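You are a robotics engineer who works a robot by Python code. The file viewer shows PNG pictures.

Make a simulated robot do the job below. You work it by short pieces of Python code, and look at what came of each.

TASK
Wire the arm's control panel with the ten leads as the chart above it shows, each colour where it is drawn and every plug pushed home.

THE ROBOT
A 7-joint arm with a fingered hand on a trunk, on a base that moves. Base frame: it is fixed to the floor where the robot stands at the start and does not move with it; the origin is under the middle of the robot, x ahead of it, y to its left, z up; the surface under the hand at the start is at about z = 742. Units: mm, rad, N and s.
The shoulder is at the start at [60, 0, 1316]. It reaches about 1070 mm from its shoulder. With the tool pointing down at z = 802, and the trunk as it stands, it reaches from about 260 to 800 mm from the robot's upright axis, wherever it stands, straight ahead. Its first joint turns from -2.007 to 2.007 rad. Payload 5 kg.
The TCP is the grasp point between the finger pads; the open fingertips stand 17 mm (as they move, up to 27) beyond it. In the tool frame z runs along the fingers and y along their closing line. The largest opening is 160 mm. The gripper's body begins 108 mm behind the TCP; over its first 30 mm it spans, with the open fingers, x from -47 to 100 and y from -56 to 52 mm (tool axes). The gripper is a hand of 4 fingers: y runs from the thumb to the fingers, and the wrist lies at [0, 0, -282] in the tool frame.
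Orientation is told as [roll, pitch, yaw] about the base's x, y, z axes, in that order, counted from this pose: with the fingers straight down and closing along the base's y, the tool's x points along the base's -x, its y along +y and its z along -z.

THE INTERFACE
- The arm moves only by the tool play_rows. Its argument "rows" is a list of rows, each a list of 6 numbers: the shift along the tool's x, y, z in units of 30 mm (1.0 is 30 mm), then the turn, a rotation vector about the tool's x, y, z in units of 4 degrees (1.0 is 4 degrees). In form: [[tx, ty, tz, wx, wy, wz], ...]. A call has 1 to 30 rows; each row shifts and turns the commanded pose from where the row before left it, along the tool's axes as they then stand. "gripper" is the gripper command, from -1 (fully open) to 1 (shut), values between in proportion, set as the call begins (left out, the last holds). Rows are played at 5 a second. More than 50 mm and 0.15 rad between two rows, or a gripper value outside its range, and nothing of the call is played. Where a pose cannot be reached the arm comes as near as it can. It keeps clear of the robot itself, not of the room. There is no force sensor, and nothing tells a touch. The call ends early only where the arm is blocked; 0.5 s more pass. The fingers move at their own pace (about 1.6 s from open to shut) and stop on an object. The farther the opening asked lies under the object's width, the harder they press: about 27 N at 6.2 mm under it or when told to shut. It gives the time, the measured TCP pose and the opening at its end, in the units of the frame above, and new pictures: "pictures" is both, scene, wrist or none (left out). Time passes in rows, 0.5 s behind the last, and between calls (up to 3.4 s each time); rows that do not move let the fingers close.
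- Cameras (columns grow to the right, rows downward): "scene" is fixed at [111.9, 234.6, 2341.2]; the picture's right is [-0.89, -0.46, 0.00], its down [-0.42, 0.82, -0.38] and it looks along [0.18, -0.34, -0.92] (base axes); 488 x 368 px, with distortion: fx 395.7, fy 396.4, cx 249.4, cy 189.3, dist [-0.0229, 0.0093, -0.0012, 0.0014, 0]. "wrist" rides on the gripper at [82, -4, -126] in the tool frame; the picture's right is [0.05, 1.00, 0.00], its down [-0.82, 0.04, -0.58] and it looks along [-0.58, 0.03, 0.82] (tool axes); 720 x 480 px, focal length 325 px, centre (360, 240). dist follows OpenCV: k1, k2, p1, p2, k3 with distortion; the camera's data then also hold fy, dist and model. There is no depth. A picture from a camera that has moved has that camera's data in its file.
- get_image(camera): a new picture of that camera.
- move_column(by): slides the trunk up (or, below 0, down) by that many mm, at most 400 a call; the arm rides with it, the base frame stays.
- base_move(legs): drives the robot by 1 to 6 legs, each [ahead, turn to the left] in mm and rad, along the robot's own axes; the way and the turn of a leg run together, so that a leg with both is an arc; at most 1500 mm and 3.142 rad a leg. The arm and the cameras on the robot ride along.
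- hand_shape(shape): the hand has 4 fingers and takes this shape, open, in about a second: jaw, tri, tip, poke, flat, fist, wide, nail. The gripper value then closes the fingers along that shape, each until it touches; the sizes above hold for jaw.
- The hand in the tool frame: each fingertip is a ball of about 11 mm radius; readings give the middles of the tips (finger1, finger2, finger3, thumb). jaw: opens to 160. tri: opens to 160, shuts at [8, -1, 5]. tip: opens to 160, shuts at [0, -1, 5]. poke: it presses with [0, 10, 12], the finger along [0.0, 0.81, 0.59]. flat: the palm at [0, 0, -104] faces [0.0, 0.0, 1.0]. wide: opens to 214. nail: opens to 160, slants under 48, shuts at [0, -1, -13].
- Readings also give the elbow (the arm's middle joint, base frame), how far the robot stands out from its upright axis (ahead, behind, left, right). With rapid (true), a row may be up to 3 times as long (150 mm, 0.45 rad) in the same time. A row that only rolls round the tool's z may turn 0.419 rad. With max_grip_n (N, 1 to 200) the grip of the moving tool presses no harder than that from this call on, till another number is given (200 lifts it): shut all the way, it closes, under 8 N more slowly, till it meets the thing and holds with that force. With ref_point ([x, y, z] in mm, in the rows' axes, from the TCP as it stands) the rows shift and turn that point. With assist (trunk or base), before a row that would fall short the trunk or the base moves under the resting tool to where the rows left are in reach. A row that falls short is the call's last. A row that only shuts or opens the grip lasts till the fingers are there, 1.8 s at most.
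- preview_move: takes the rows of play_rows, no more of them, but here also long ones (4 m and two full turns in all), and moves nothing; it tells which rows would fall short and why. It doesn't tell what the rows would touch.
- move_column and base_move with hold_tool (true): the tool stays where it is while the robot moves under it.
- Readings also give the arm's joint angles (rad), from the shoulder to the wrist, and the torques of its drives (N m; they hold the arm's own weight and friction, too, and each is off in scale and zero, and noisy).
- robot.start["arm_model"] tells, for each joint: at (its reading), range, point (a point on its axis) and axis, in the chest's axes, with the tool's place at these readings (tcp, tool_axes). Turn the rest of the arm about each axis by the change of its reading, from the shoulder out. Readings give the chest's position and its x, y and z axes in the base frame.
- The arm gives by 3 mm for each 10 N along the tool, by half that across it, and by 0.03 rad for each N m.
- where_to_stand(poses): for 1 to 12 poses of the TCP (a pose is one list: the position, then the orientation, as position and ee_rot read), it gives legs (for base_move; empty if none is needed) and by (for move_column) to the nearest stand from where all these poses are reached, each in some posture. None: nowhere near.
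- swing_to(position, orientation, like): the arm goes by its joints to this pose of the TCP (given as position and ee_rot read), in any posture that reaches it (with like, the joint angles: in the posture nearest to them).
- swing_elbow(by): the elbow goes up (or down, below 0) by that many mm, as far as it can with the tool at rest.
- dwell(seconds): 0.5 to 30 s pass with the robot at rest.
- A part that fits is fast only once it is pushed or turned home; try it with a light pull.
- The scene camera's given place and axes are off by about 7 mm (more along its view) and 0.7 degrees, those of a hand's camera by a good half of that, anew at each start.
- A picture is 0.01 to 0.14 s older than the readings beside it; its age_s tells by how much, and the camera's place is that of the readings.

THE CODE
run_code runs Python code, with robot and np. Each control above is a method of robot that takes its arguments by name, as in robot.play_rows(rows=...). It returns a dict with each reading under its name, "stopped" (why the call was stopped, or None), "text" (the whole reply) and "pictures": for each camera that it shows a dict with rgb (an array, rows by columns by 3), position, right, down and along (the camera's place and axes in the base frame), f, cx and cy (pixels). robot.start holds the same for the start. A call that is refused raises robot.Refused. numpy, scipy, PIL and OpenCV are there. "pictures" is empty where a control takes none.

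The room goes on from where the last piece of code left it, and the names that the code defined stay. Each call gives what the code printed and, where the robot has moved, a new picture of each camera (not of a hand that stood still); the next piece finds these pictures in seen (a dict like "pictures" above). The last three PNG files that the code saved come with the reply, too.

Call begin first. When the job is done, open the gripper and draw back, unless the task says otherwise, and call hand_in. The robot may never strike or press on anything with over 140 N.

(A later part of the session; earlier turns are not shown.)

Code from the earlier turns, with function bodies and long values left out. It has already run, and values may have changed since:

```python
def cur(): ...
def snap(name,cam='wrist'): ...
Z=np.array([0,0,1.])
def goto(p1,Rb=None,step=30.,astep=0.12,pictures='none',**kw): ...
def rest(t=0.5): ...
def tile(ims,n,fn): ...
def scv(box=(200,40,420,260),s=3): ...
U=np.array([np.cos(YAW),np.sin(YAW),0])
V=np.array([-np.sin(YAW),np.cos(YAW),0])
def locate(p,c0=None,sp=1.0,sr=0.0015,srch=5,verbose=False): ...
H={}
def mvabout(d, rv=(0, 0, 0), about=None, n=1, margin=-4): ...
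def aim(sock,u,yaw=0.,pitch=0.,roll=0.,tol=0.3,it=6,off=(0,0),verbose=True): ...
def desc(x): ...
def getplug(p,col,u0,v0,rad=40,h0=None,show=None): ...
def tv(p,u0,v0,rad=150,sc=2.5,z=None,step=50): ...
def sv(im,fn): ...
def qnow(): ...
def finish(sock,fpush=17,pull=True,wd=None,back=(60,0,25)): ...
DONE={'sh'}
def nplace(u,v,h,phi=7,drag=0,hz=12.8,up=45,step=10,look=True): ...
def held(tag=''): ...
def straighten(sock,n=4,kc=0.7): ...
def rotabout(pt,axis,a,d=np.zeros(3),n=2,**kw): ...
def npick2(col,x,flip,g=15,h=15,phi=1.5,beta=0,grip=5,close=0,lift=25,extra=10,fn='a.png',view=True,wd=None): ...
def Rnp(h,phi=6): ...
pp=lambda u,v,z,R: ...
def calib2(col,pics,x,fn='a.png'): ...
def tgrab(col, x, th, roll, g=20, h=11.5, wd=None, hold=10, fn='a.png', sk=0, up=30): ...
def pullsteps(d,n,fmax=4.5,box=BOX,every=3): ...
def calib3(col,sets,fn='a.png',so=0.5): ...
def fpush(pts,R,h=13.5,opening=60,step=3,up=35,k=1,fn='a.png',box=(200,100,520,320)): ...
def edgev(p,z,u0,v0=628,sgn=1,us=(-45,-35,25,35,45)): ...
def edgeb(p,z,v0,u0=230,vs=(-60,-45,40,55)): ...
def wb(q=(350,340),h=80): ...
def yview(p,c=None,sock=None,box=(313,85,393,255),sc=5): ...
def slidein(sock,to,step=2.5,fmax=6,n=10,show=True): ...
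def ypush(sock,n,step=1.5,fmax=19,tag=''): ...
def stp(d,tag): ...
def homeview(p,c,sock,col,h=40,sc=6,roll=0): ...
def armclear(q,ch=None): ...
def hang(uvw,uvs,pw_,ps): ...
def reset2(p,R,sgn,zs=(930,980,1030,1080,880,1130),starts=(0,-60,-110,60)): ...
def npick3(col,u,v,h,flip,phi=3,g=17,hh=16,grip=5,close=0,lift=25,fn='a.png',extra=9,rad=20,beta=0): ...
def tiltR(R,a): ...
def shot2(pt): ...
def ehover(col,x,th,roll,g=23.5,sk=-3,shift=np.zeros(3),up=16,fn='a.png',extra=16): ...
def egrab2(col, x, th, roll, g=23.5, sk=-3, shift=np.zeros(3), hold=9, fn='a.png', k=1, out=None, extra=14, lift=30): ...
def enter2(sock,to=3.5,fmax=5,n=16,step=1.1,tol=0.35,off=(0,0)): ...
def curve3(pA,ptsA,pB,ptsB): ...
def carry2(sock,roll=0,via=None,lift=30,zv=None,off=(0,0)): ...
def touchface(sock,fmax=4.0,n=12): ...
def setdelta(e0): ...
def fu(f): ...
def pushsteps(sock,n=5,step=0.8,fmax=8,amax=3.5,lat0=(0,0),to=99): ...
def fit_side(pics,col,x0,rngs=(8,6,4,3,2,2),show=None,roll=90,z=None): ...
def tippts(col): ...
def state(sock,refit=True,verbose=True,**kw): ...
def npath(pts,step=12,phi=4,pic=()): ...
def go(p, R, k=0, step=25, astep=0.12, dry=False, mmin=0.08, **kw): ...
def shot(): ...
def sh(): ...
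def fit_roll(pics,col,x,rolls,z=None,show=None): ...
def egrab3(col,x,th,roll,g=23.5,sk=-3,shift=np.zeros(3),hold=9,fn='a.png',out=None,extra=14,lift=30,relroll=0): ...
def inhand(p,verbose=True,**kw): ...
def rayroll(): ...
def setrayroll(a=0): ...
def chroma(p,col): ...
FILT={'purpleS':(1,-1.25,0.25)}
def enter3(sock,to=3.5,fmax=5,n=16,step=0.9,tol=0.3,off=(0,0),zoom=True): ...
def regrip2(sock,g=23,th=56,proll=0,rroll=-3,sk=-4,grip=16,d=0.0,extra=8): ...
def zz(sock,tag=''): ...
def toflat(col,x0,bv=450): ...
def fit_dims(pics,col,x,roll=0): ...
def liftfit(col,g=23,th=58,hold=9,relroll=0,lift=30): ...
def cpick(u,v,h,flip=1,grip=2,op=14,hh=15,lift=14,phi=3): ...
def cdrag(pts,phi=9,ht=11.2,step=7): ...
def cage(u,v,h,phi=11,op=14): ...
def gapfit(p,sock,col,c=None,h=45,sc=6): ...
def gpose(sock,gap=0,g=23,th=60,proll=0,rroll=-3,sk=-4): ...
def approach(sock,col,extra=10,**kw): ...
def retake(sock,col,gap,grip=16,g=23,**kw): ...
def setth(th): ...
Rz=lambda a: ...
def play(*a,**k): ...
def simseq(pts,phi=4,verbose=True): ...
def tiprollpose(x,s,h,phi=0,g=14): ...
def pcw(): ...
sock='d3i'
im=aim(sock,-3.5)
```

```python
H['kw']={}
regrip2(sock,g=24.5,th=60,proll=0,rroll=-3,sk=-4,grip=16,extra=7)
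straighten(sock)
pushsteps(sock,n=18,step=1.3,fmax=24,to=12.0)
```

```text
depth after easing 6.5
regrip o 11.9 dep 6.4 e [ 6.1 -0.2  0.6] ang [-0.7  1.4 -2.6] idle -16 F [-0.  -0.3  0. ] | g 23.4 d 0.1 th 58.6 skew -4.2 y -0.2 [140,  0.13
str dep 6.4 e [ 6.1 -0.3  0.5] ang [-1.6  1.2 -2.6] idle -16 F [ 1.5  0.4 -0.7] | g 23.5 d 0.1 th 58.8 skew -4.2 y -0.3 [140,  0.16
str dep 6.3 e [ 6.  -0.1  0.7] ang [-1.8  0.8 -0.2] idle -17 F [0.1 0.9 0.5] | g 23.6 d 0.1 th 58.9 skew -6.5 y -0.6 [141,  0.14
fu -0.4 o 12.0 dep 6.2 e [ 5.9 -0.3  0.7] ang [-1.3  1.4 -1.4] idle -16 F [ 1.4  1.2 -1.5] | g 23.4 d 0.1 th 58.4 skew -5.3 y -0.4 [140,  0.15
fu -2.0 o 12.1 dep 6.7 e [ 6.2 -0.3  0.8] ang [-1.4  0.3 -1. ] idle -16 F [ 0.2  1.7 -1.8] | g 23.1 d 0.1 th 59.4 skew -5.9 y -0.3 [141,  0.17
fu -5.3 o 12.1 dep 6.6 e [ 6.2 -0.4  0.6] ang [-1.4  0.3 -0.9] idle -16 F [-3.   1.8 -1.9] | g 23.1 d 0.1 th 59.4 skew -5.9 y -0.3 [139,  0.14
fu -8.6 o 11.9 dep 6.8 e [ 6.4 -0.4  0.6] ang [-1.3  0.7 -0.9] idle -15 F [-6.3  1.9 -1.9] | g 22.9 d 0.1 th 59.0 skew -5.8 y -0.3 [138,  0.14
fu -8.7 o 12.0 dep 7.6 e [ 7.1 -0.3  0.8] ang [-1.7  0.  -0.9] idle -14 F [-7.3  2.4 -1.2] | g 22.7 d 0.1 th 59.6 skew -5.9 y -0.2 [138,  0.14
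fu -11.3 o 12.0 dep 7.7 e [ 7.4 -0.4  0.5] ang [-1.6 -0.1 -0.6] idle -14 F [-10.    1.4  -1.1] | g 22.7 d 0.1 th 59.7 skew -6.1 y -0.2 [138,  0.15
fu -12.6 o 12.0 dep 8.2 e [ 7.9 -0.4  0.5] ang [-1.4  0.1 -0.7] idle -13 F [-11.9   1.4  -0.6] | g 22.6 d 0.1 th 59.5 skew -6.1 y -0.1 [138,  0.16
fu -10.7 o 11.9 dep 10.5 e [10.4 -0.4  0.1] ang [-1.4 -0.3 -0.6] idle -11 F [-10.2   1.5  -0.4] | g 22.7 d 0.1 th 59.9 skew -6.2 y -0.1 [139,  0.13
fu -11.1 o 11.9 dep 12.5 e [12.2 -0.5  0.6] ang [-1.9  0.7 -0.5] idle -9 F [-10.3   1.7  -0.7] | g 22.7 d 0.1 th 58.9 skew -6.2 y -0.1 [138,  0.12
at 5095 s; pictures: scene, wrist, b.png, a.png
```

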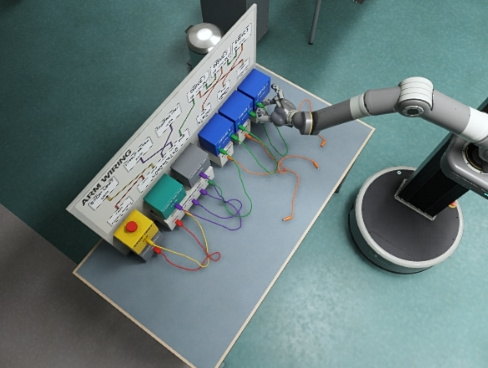

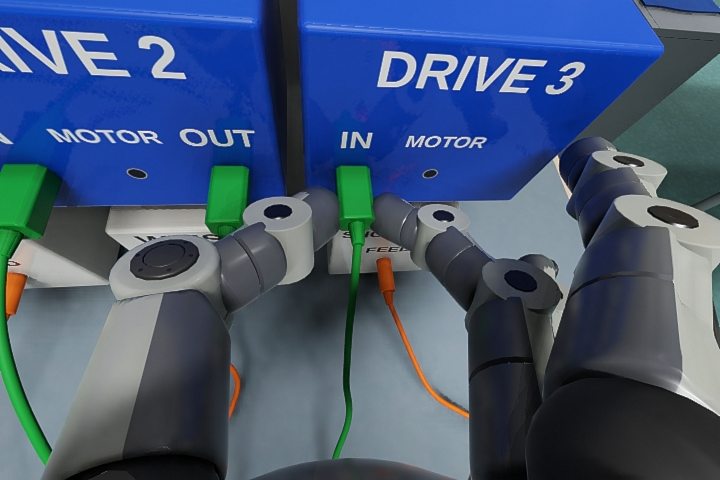

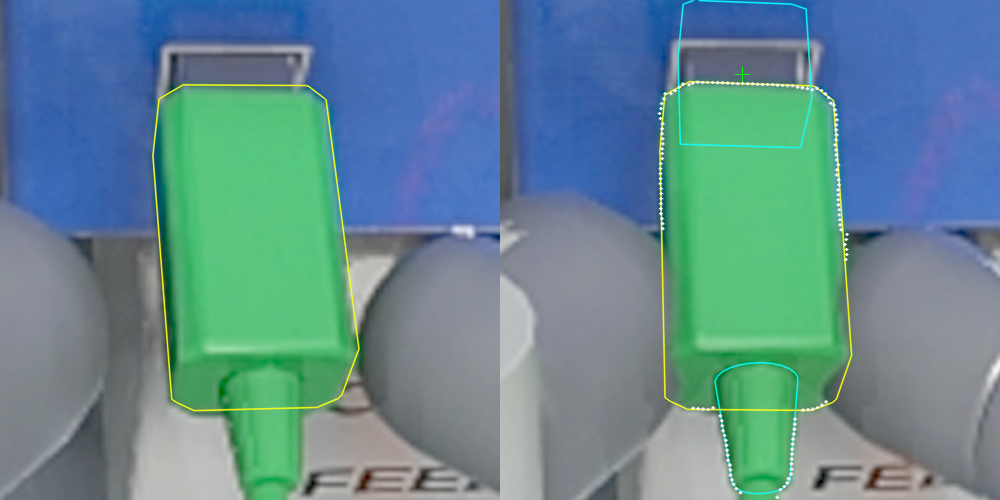

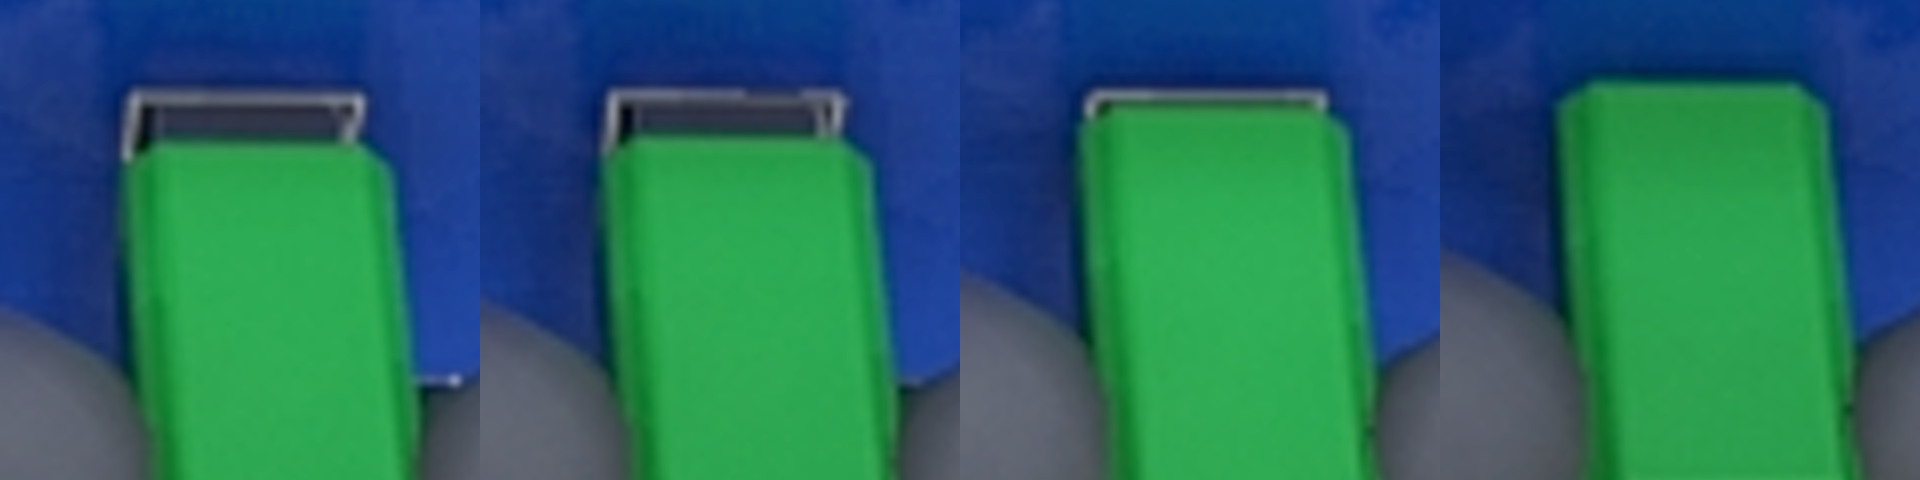

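```python
finish(sock,fpush=17,wd=12,back=(45,0,40)); DONE.add(sock)
p=snap('chk'); c,k=locate(p)
ims=[gapfit(p,s_,'green',c)[1] for s_ in ('d3i','d2o','d2i')]; tile(ims,3,'a.png'); sv(scv((215,80,375,235),6),'b.png')
FILT.pop('green',None); H['kw']={}
```

```text
push dep 12.7 e [12.2 -0.3  1. ] ang [-2.3  0.9 -0.2] idle -9 F [-8.5  1.6 -3.1] | g 23.0 d 0.1 th 58.6 skew -6.5 y -0.1 [138,  0.18
push dep 12.7 e [12.2 -0.4  0.9] ang [-2.1  1.2 -0.4] idle -9 F [-14.7   2.   -0.5] | g 22.9 d 0.1 th 58.4 skew -6.3 y -0.0 [140,  0.13
push dep 12.8 e [12.3 -0.4  1.1] ang [-2.   1.9 -0.2] idle -9 F [-15.9   0.8  -1.6] | g 22.7 d 0.1 th 57.5 skew -6.4 y 0.0 [140, 8 0.17
push dep 12.7 e [12.4 -0.4  0.7] ang [-2.1  1.3 -0.2] idle -8 F [-17.8   1.2  -2.4] | g 22.3 d 0.1 th 58.1 skew -6.5 y 0.3 [138, 8 0.14
ease dep 12.7 e [12.5 -0.4  0.7] ang [-1.8  1.4 -0.1] idle -9 F [-4.4  1.9 -2.1] | g 22.6 d 0.1 th 58.1 skew -6.5 y -0.0 [136,  0.19
pull dep 12.9 e [12.4 -0.3  1.1] ang [-2.2  1.7  0.2] idle -10 F [ 1.4  2.9 -2.8] | g 23.0 d 0.1 th 58.0 skew -6.9 y -0.3 [137,  0.16
pull dep 12.7 e [12.3 -0.3  0.7] ang [-2.1  0.8  0.2] idle -10 F [ 4.7  2.9 -3.1] | g 23.3 d 0.1 th 58.9 skew -6.9 y -0.5 [137,  0.15
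re dep 12.7 e [12.3 -0.4  0.7] ang [-1.6  0.8  0.1] idle -10 F [-4.9  1.9 -1.8] | g 23.0 d 0.1 th 58.9 skew -6.8 y -0.4 [136,  0.18
re dep 12.7 e [12.4 -0.4  0.7] ang [-1.8  0.9 -0.1] idle -9 F [-10.7   0.2  -1.3] | g 22.6 d 0.1 th 58.7 skew -6.6 y -0.2 [139,  0.15
ease dep 12.8 e [12.4 -0.3  0.8] ang [-2.1  1.3 -0.1] idle -9 F [-3.6  1.3 -3.2] | g 22.4 d 0.1 th 58.3 skew -6.6 y -0.1 [136,  0.15
home depth 12.7 under pull 12.669363249079545
d3i gap -0.9 yaw,pitch [-0.3  0.1] dv -0.5 72 0.28
d2o gap -0.3 yaw,pitch [-2.1  0.3] dv 0.3 77 0.38
d2i gap -0.5 yaw,pitch [-0.9 -0.7] dv 0.0 83 0.22
at 5103 s; pictures: scene, wrist, a.png, b.png
```

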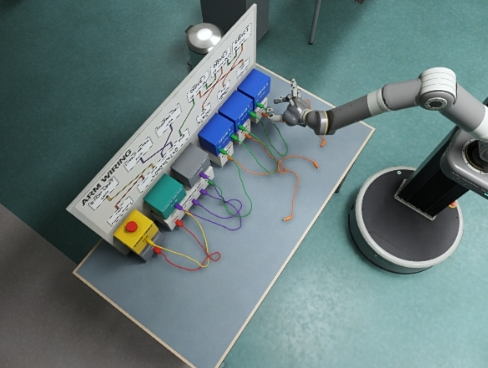

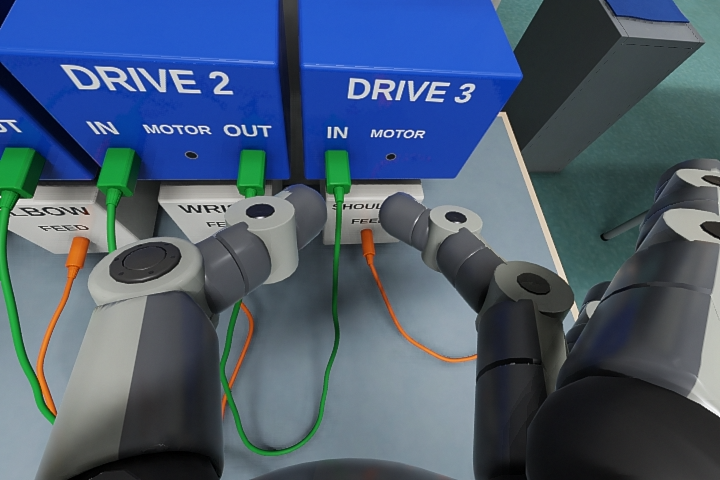

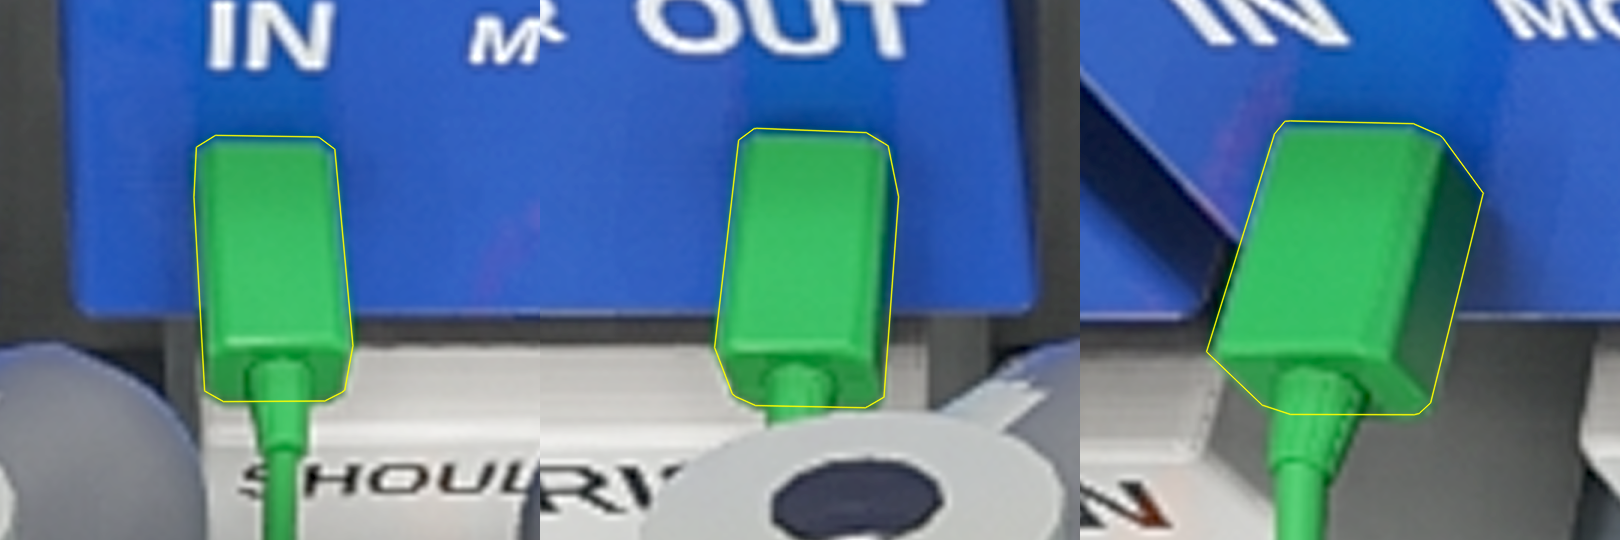

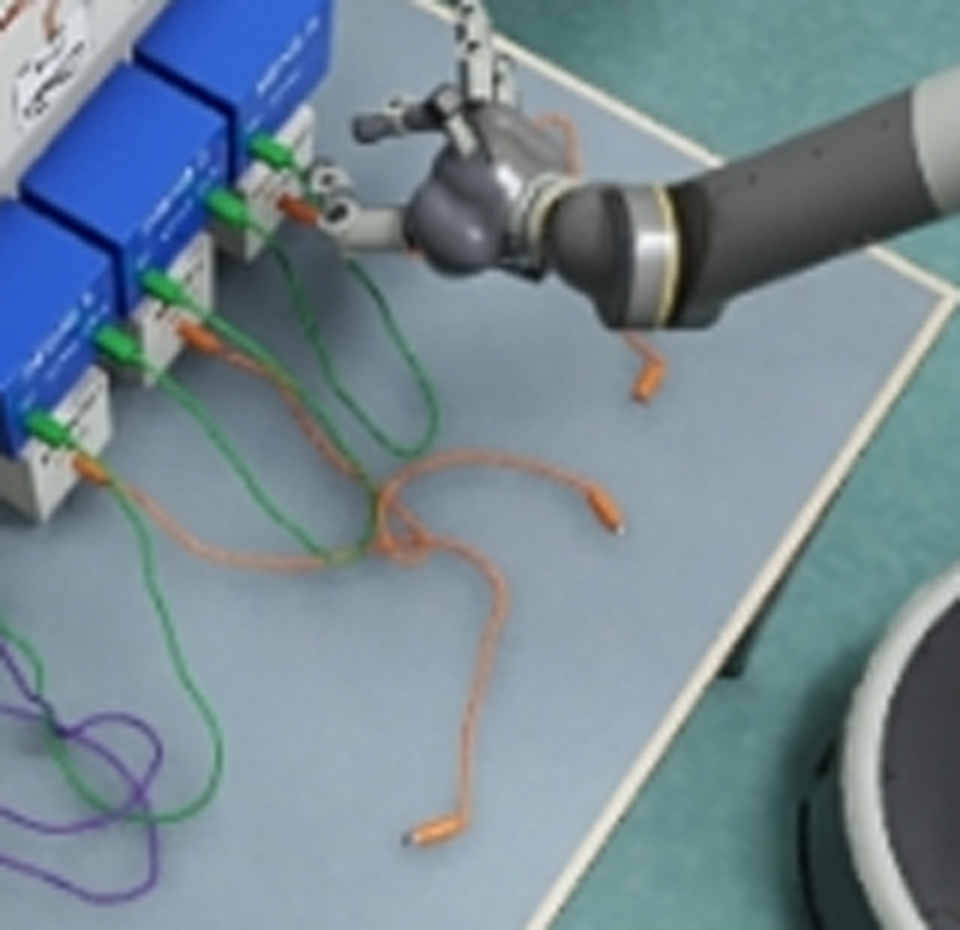

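```python
goto(cur()[0]-U*200+Z*50+V*30,cur()[1],20)
H['nail']=dict(flip=0,phi=3,beta=0,col='orange',g=17)
Rq=Rnp(165,3); reset2(pp(-345,-345,130,Rq),Rq,+1); print(qnow().round(2))
rest(); p=snap('z'); x=getplug(p,'orange',-360,-340,40,165,show='b.png'); sv(tv(p,-290,-300,130,3.5,step=20),'c.png')
```

```text
swung 930 (np.float64(149.0), array([-345., -345.,  925.]), array([-266., -210., 1020.]))
pos [201.9, -578.1, 929.6] rot [0.052, -0.001, 2.746] open 24.0 q [1.131, 0.616, 0.014, 1.696, -0.332, 1.009, 2.044] t 5110.2
[ 1.13  0.62  0.01  1.7  -0.33  1.01  2.04]
plug orange P [-350.58 -339.24  747.7 ] yaw 155.1 pitch,roll [ 0. -0.] bias -0.35 n 48 med 0.03
at 5111 s; pictures: scene, wrist, b.png, c.png
```

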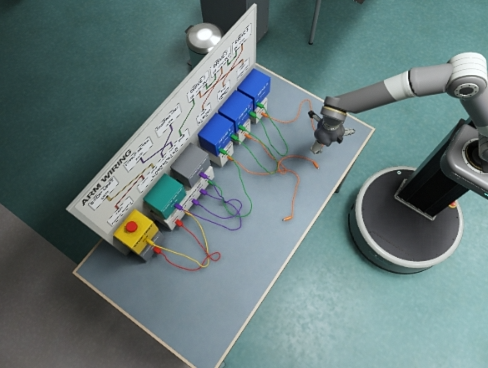

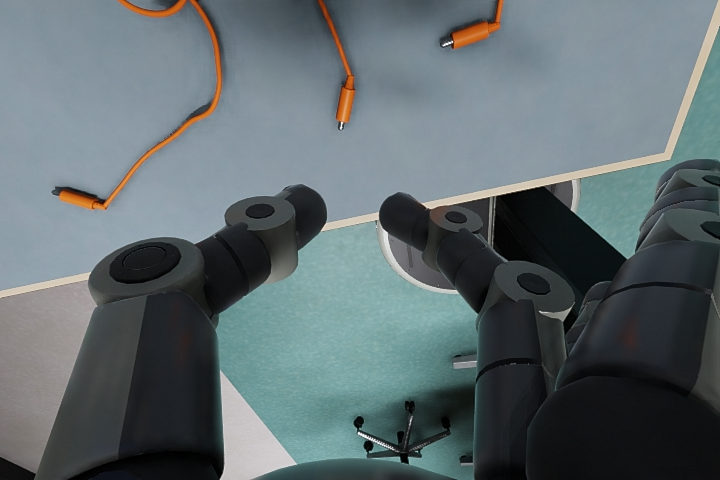

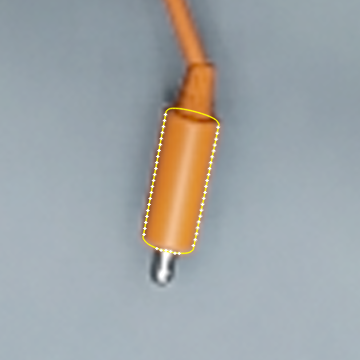

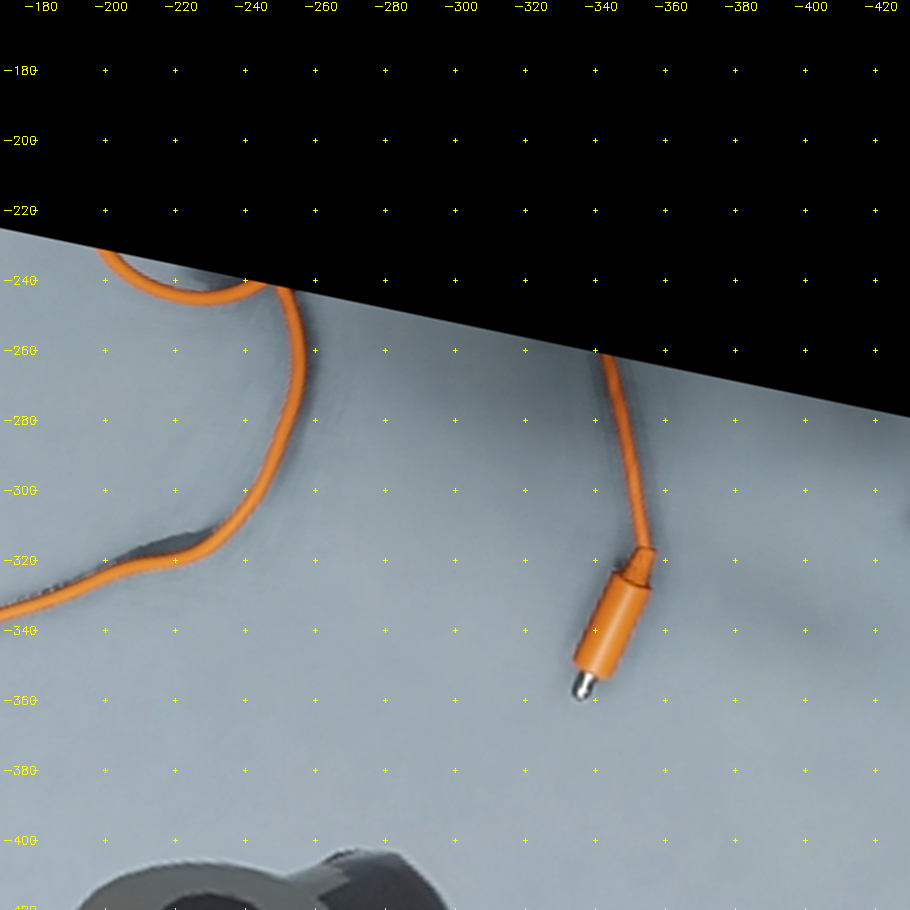

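```python
PL=[(-340,-340,120,160),(-320,-320,260,200),(-280,-330,360,260),(-250,-300,370,320),(-255,-260,370,380),(-320,-245,330,430),(-420,-260,150,455),(-459.5,-250,16,450)]
simseq([(-335,-346,16,155)]+PL,phi=3)
x=npick3('orange',-350.6,-339.2,155,0,hh=15.5,g=17,extra=9)
```

```text
(-335, -346, 16, 155) (0, -10, {'q': array([ 1.14,  0.97,  0.01,  1.61, -0.25,  0.69,  2.31]), 'margin': np.float64(0.69), 'q6min': np.float64(0.69), 'err': np.float64(0.0)})
(-340, -340, 120, 160) (0, 5, {'q': array([ 1.12,  0.77,  0.01,  1.68, -0.29,  0.86,  2.18]), 'margin': np.float64(0.71), 'q6min': np.float64(0.72), 'err': np.float64(0.0)})
(-320, -320, 260, 200) (0, 40, {'q': array([ 1.1 ,  0.59,  0.  ,  1.57, -0.38,  1.16,  1.4 ]), 'margin': np.float64(0.83), 'q6min': np.float64(0.89), 'err': np.float64(0.001)})
(-280, -330, 360, 260) (0, 60, {'q': array([ 1.15,  0.54,  0.  ,  1.38, -0.43,  1.39,  0.2 ]), 'margin': np.float64(0.81), 'q6min': np.float64(1.18), 'err': np.float64(0.0)})
(-250, -300, 370, 320) (0, 60, {'q': array([ 1.15,  0.64,  0.  ,  1.18, -0.41,  1.51, -0.91]), 'margin': np.float64(0.81), 'q6min': np.float64(1.4), 'err': np.float64(0.0)})
(-255, -260, 370, 380) (0, 60, {'q': array([ 1.1 ,  0.72,  0.  ,  1.05, -0.44,  1.63, -1.96]), 'margin': np.float64(0.81), 'q6min': np.float64(1.51), 'err': np.float64(0.0)})
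(-320, -245, 330, 430) (0, 50, {'q': array([ 1.03,  0.63,  0.  ,  1.31, -0.38,  1.47, -2.7 ]), 'margin': np.float64(0.3), 'q6min': np.float64(1.47), 'err': np.float64(0.0)})
(-420, -260, 150, 455) (0, 25, {'q': array([ 0.95,  0.66,  0.  ,  1.78, -0.19,  0.87, -2.88]), 'margin': np.float64(0.12), 'q6min': np.float64(0.87), 'err': np.float64(0.0)})
(-459.5, -250, 16, 450) (0, -5, {'q': array([ 0.9 ,  0.89,  0.  ,  1.82, -0.07,  0.55, -2.68]), 'margin': np.float64(0.16), 'q6min': np.float64(0.55), 'err': np.float64(0.0)})
plug orange P [-350.37 -339.43  747.7 ] yaw 155.1 pitch,roll [ 0. -0.] bias -0.21 n 77 med 0.07
plug orange P [-349.4  -339.99  747.7 ] yaw 155.2 pitch,roll [0. 0.] bias -0.14 n 90 med 0.11
down [24.9 16.4 24.7 15.5] [-1.1  0.1  1.1]
held 4.4 [[29.8, 99.4, 2.5], [-0.2, 12.1, -12.0], [-30.2, 100.2, 2.4], [0.1, -17.6, -14.2]]
at 5124 s; pictures: scene, wrist, a.png
```

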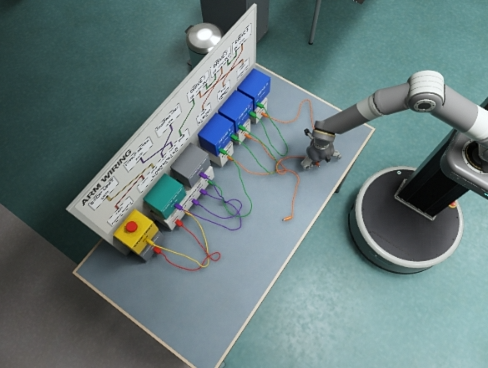

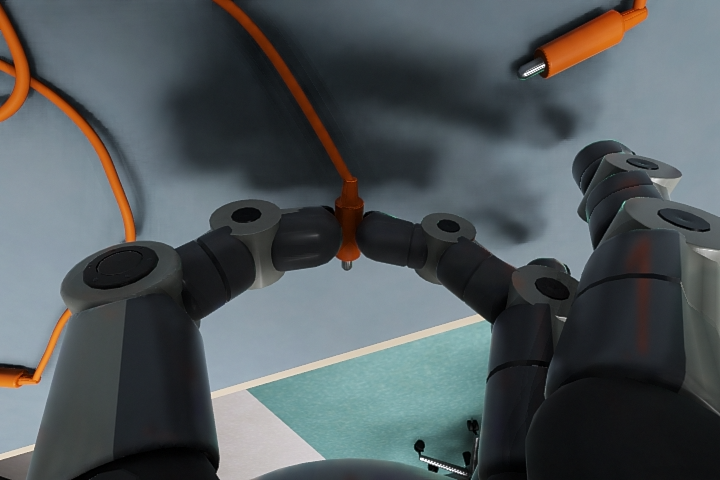

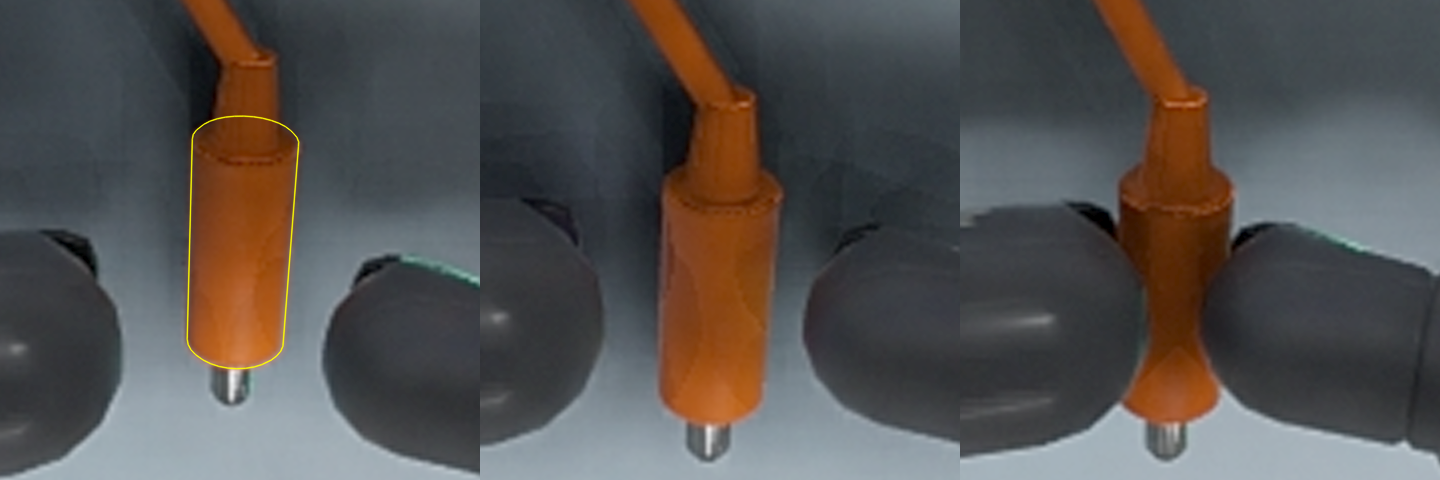

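```python
ims=[]; BX=(200,40,390,277)
npath(PL[:4],phi=3,pic=(1,2,3))
tile(ims,3,'a.png'); sv(scv((215,70,375,215),6),'b.png')
```

```text
opening 4.4 z 849
 opening 4.4 z 990
 opening 4.4 z 1088
 opening 4.4 z 1099
at 5136 s; pictures: scene, wrist, a.png, b.png
```

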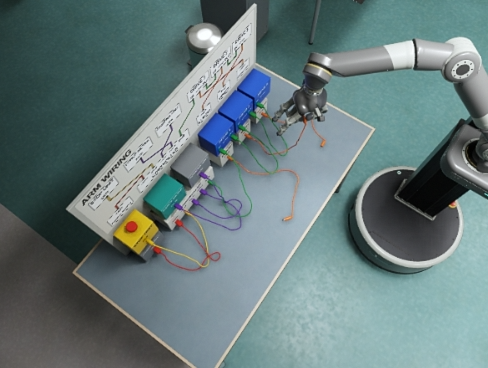

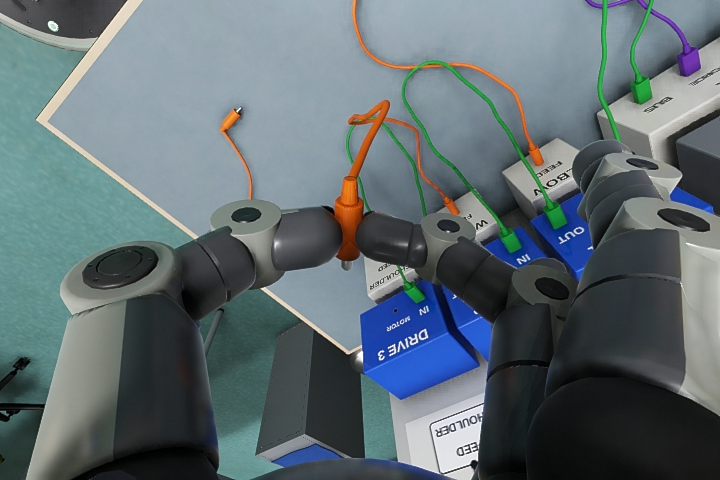

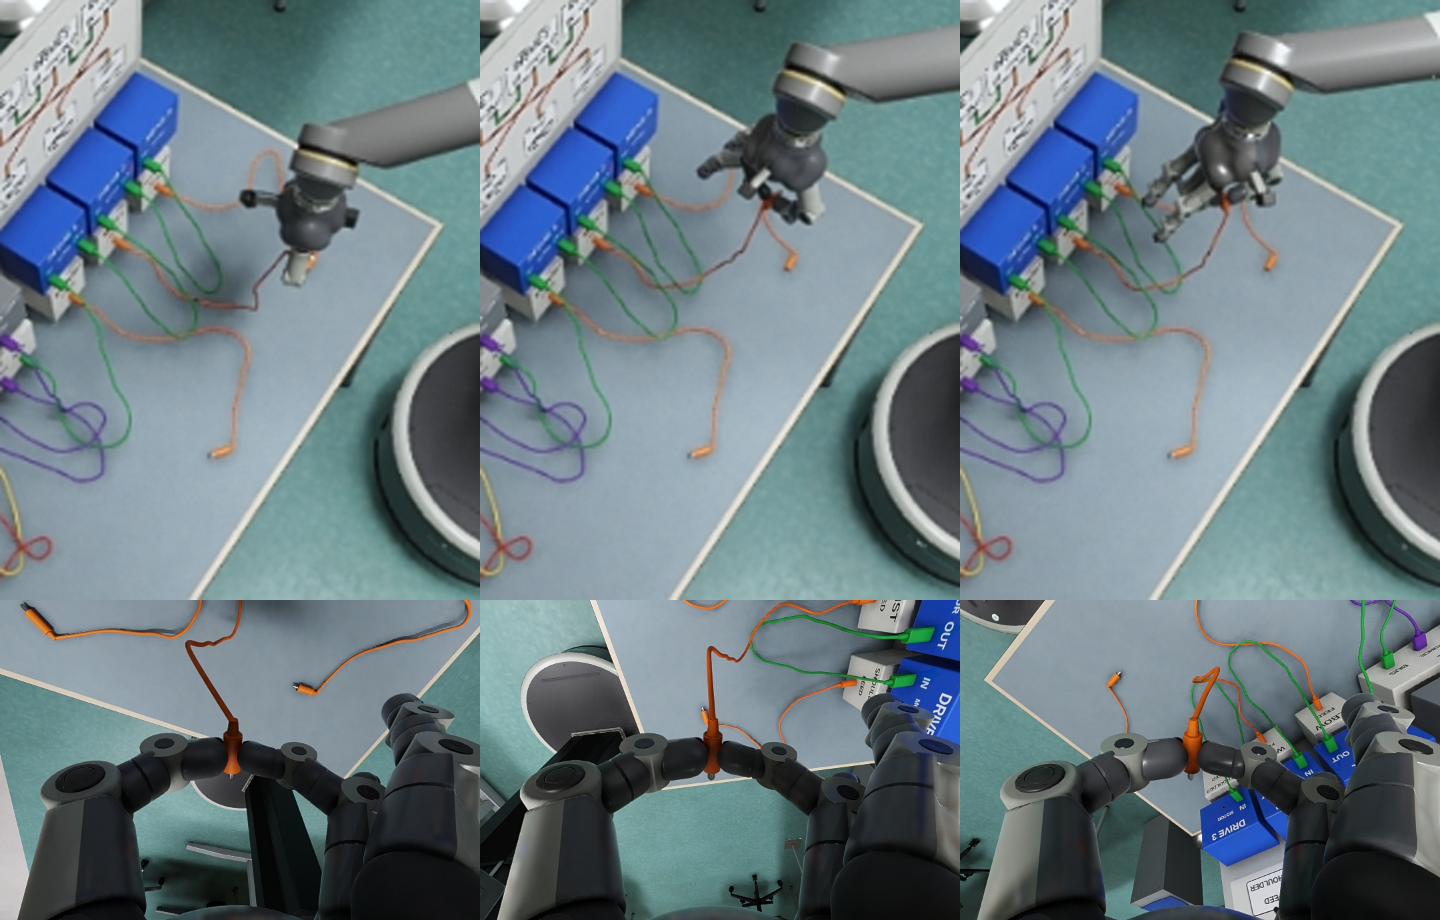

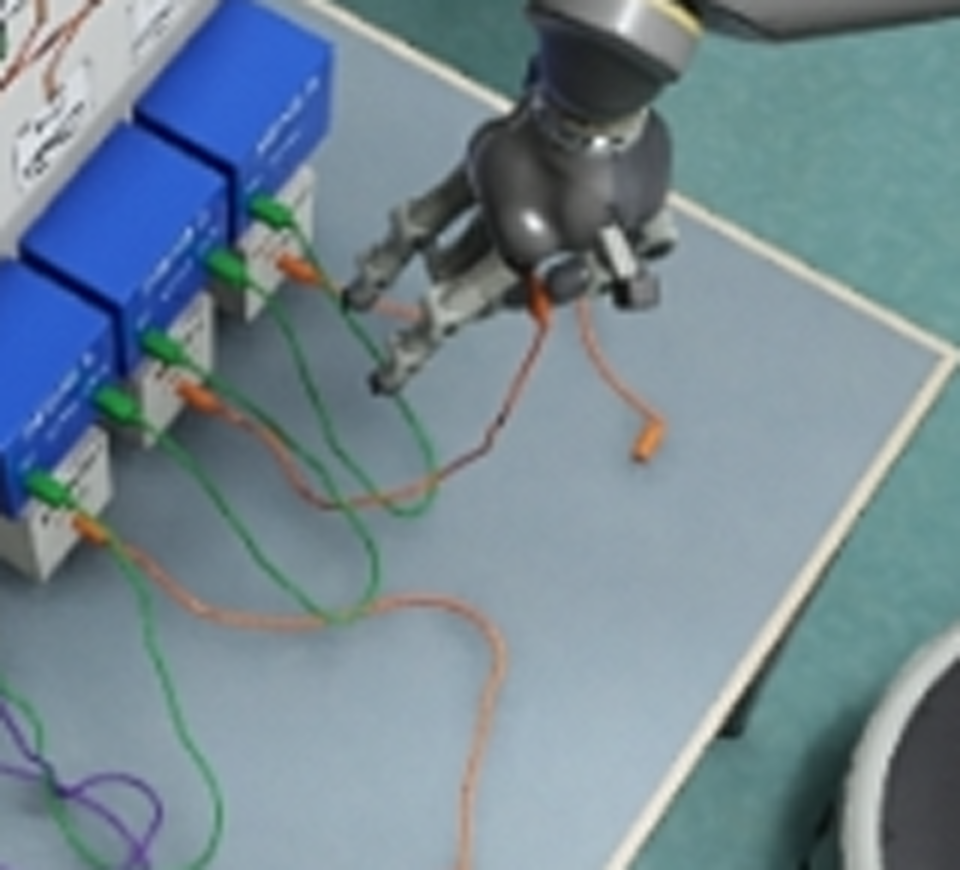

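```python
ims=[]; BX=(200,50,390,287)
npath([(-255,-270,370,380),(-330,-290,320,425),(-410,-350,170,440),(-435,-340,60,445),(-448,-260,30,448)],phi=3,pic=(2,3,4))
tile(ims,3,'a.png'); sv(scv((215,80,375,235),6),'b.png'); print(qnow().round(2))
```

```text
opening 4.4 z 1099
 opening 4.4 z 1048
 opening 4.3 z 899
 opening 4.3 z 789
 opening 4.3 z 759
[ 1.39  0.98  0.59  1.82 -1.01  0.75 -2.05]
at 5149 s; pictures: scene, wrist, a.png, b.png
```

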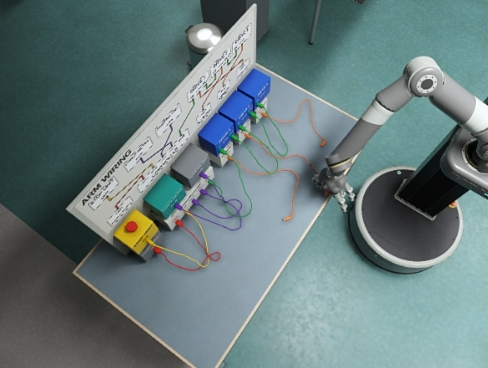

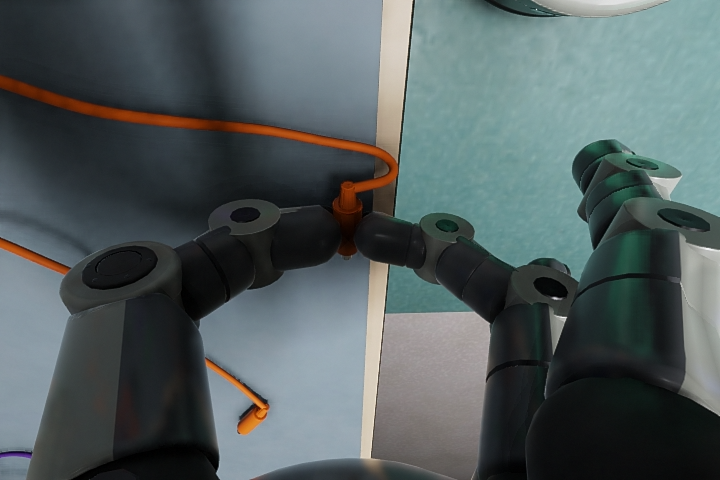

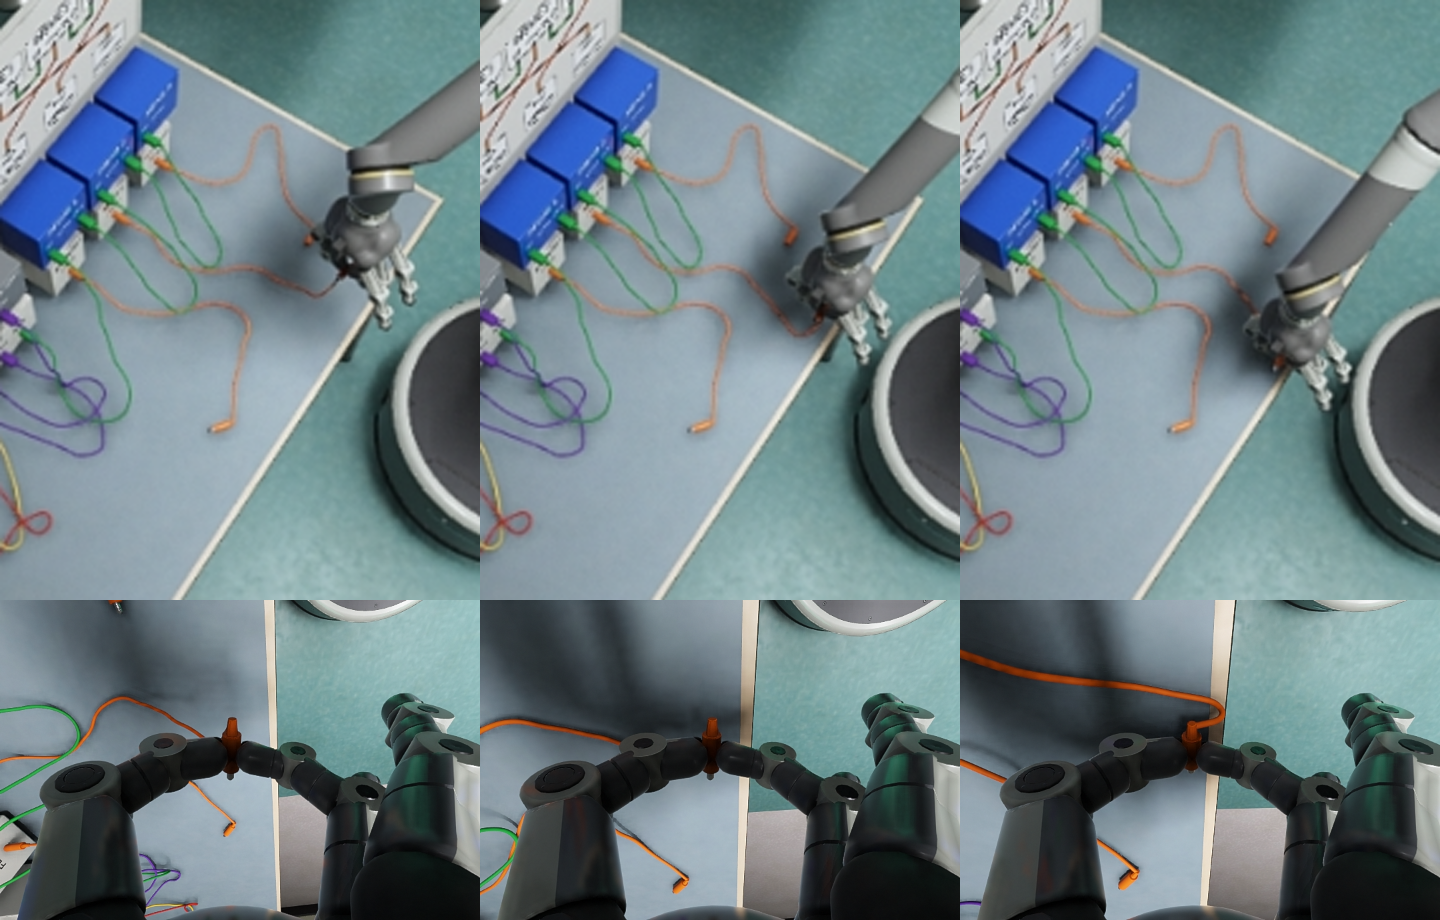

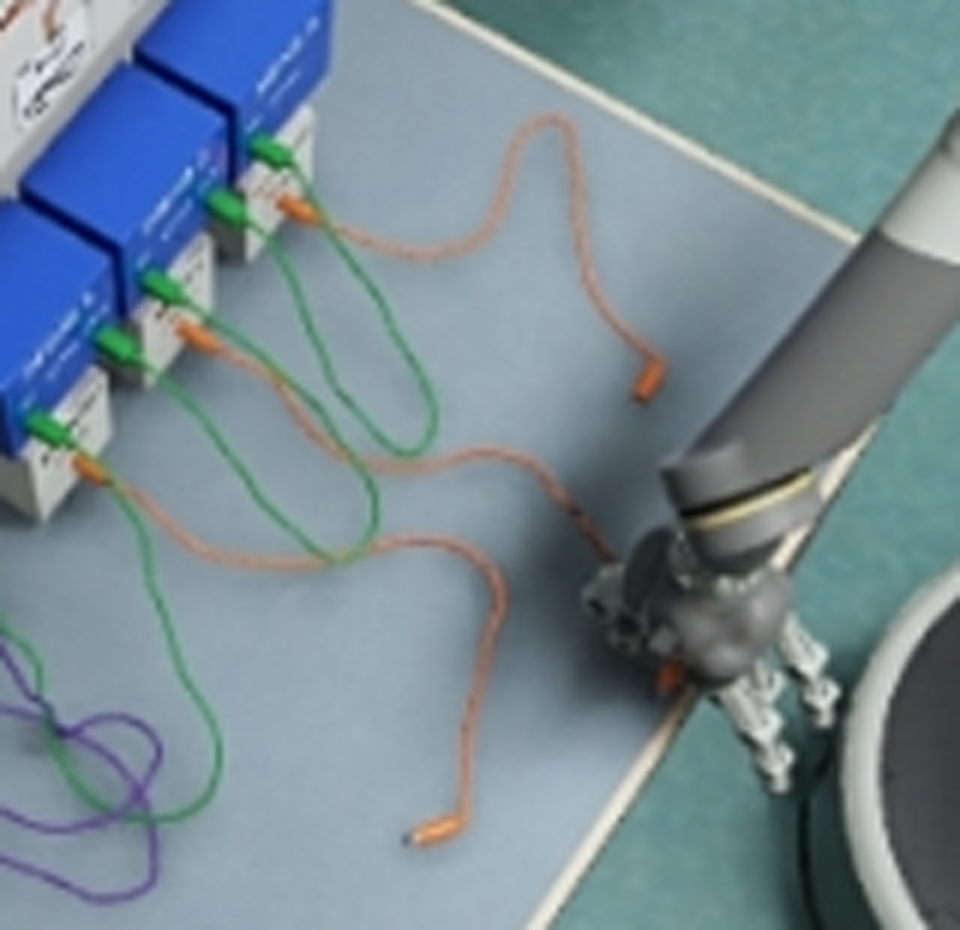

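```python
ims=[]
npath([(-450,-210,26,448),(-455,-165,22,450)],phi=2,pic=(0,1))
tile(ims,2,'a.png')
```

```text
opening 4.3 z 753
 opening 4.3 z 752
at 5152 s; pictures: scene, wrist, a.png
```

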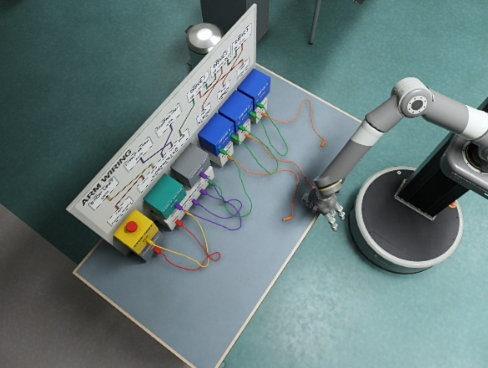

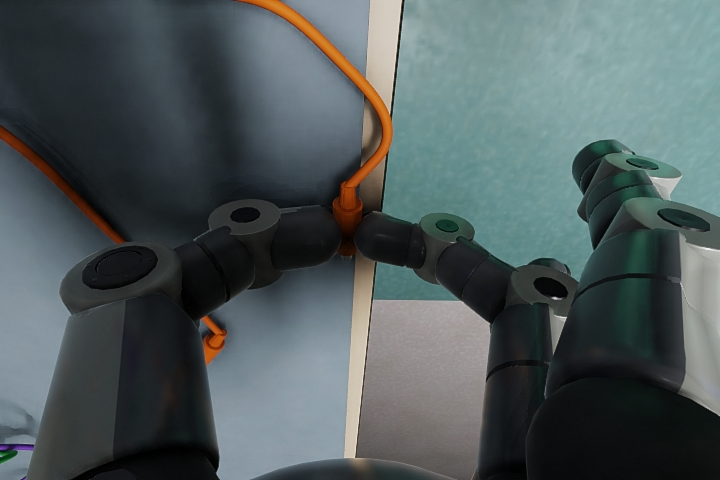

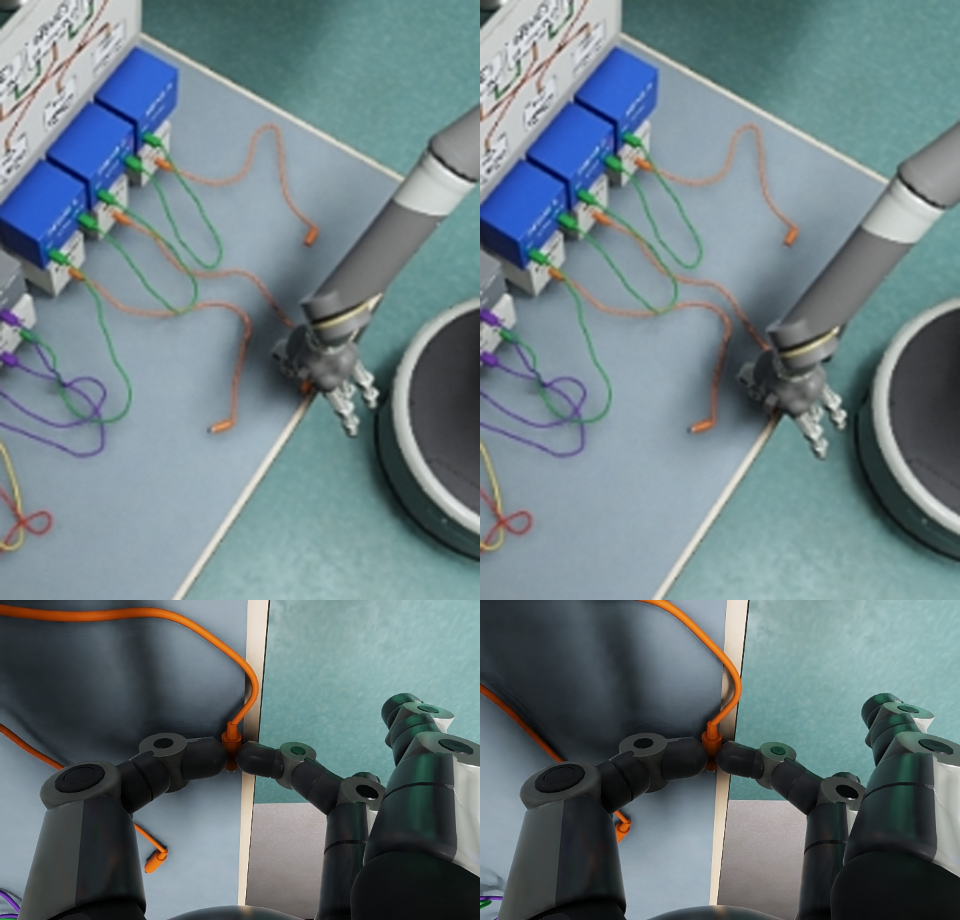

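```python
npath([(-457,-148,21,452)],phi=2)
x=nplace(-459.5,-150,452,phi=2,hz=15); print(desc(x))
```

```text
opening 4.0 z 750
tips [ 5.3 16.9  5.2 17.8] [ 0.6 -0.1  0.7]
plug orange P [-429.31 -133.21  747.7 ] yaw 96.1 pitch,roll [ 0.01 -0.  ] bias -0.06 n 73 med 0.06
(-429.3,-133.2) h96.1
at 5159 s; pictures: scene, wrist, b.png
```

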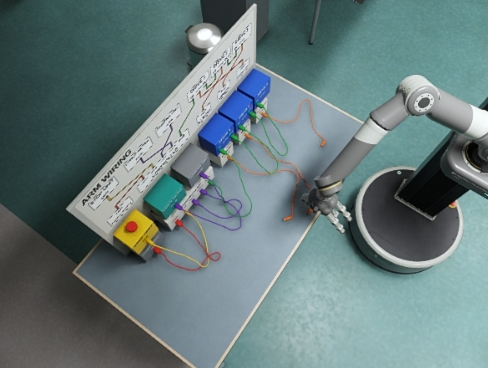

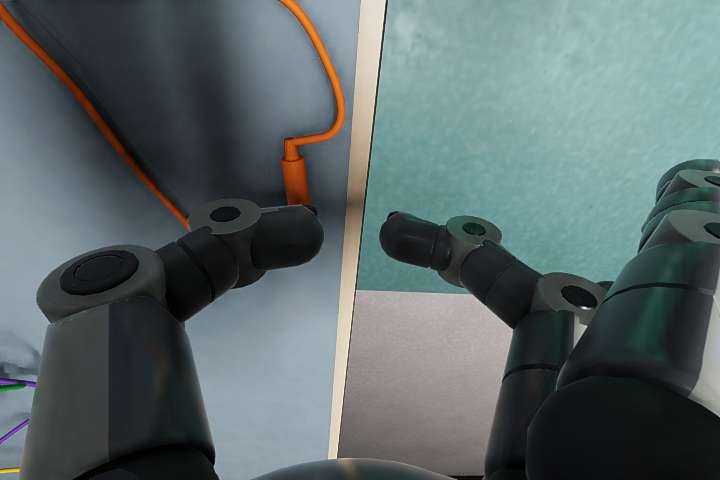

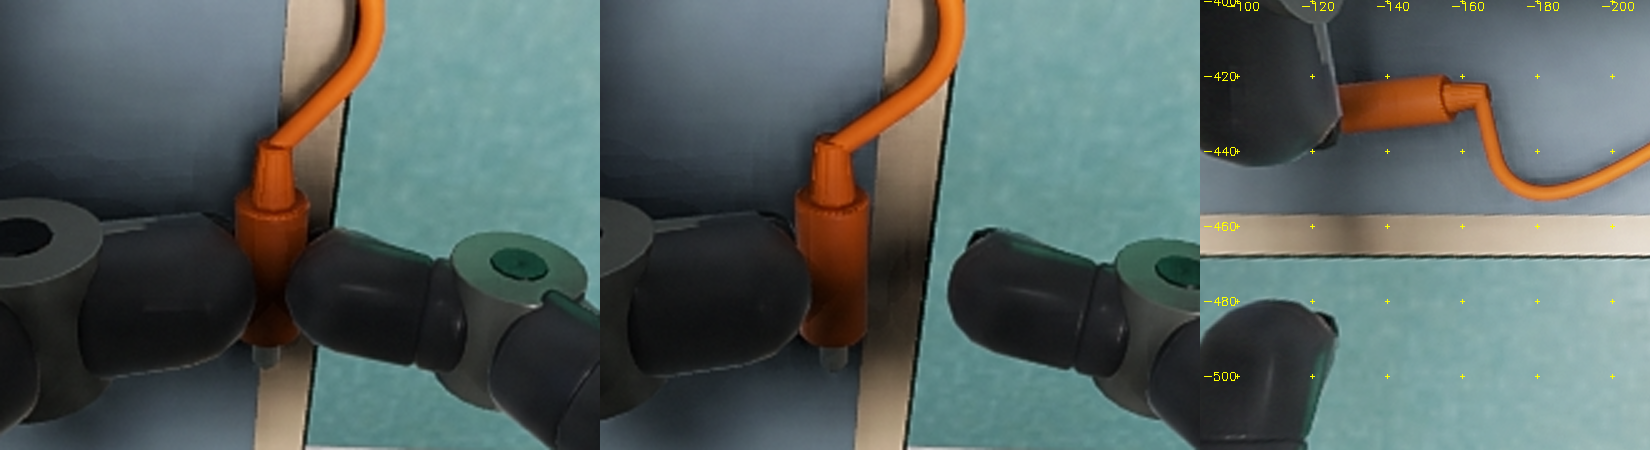

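```python
x=npick3('orange',-429.3,-133.2,96,0,hh=15.5,g=17,extra=9,phi=2)
if held():
    ims=[]
    npath([(-440,-200,90,450),(-455,-330,110,455),(-462,-440,80,460),(-460,-440,26,455)],phi=2,pic=(1,2,3))
    tile(ims,3,'b.png'); print(qnow().round(2))
```

```text
plug orange P [-429.93 -131.26  747.7 ] yaw 96.1 pitch,roll [-0.01  0.  ] bias -0.21 n 77 med 0.06
plug orange P [-430.63 -131.88  747.7 ] yaw 96.1 pitch,roll [-0.04  0.01] bias -0.11 n 91 med 0.13
down [22.5 14.3 22.9 15.7] [-0.2 -0.5  1.4]
held 4.1 [[30.2, 100.5, 1.8], [0.5, 11.0, -12.4], [-30.2, 100.8, 1.8], [0.2, -17.0, -14.8]]
 opening 4.1 z 770
 opening 4.1 z 818
 opening 4.1 z 838
 opening 4.1 z 808
 opening 4.1 z 756
[ 1.66  0.83  0.46  2.13 -1.04  0.49 -2.25]
at 5177 s; pictures: scene, wrist, a.png, b.png
```

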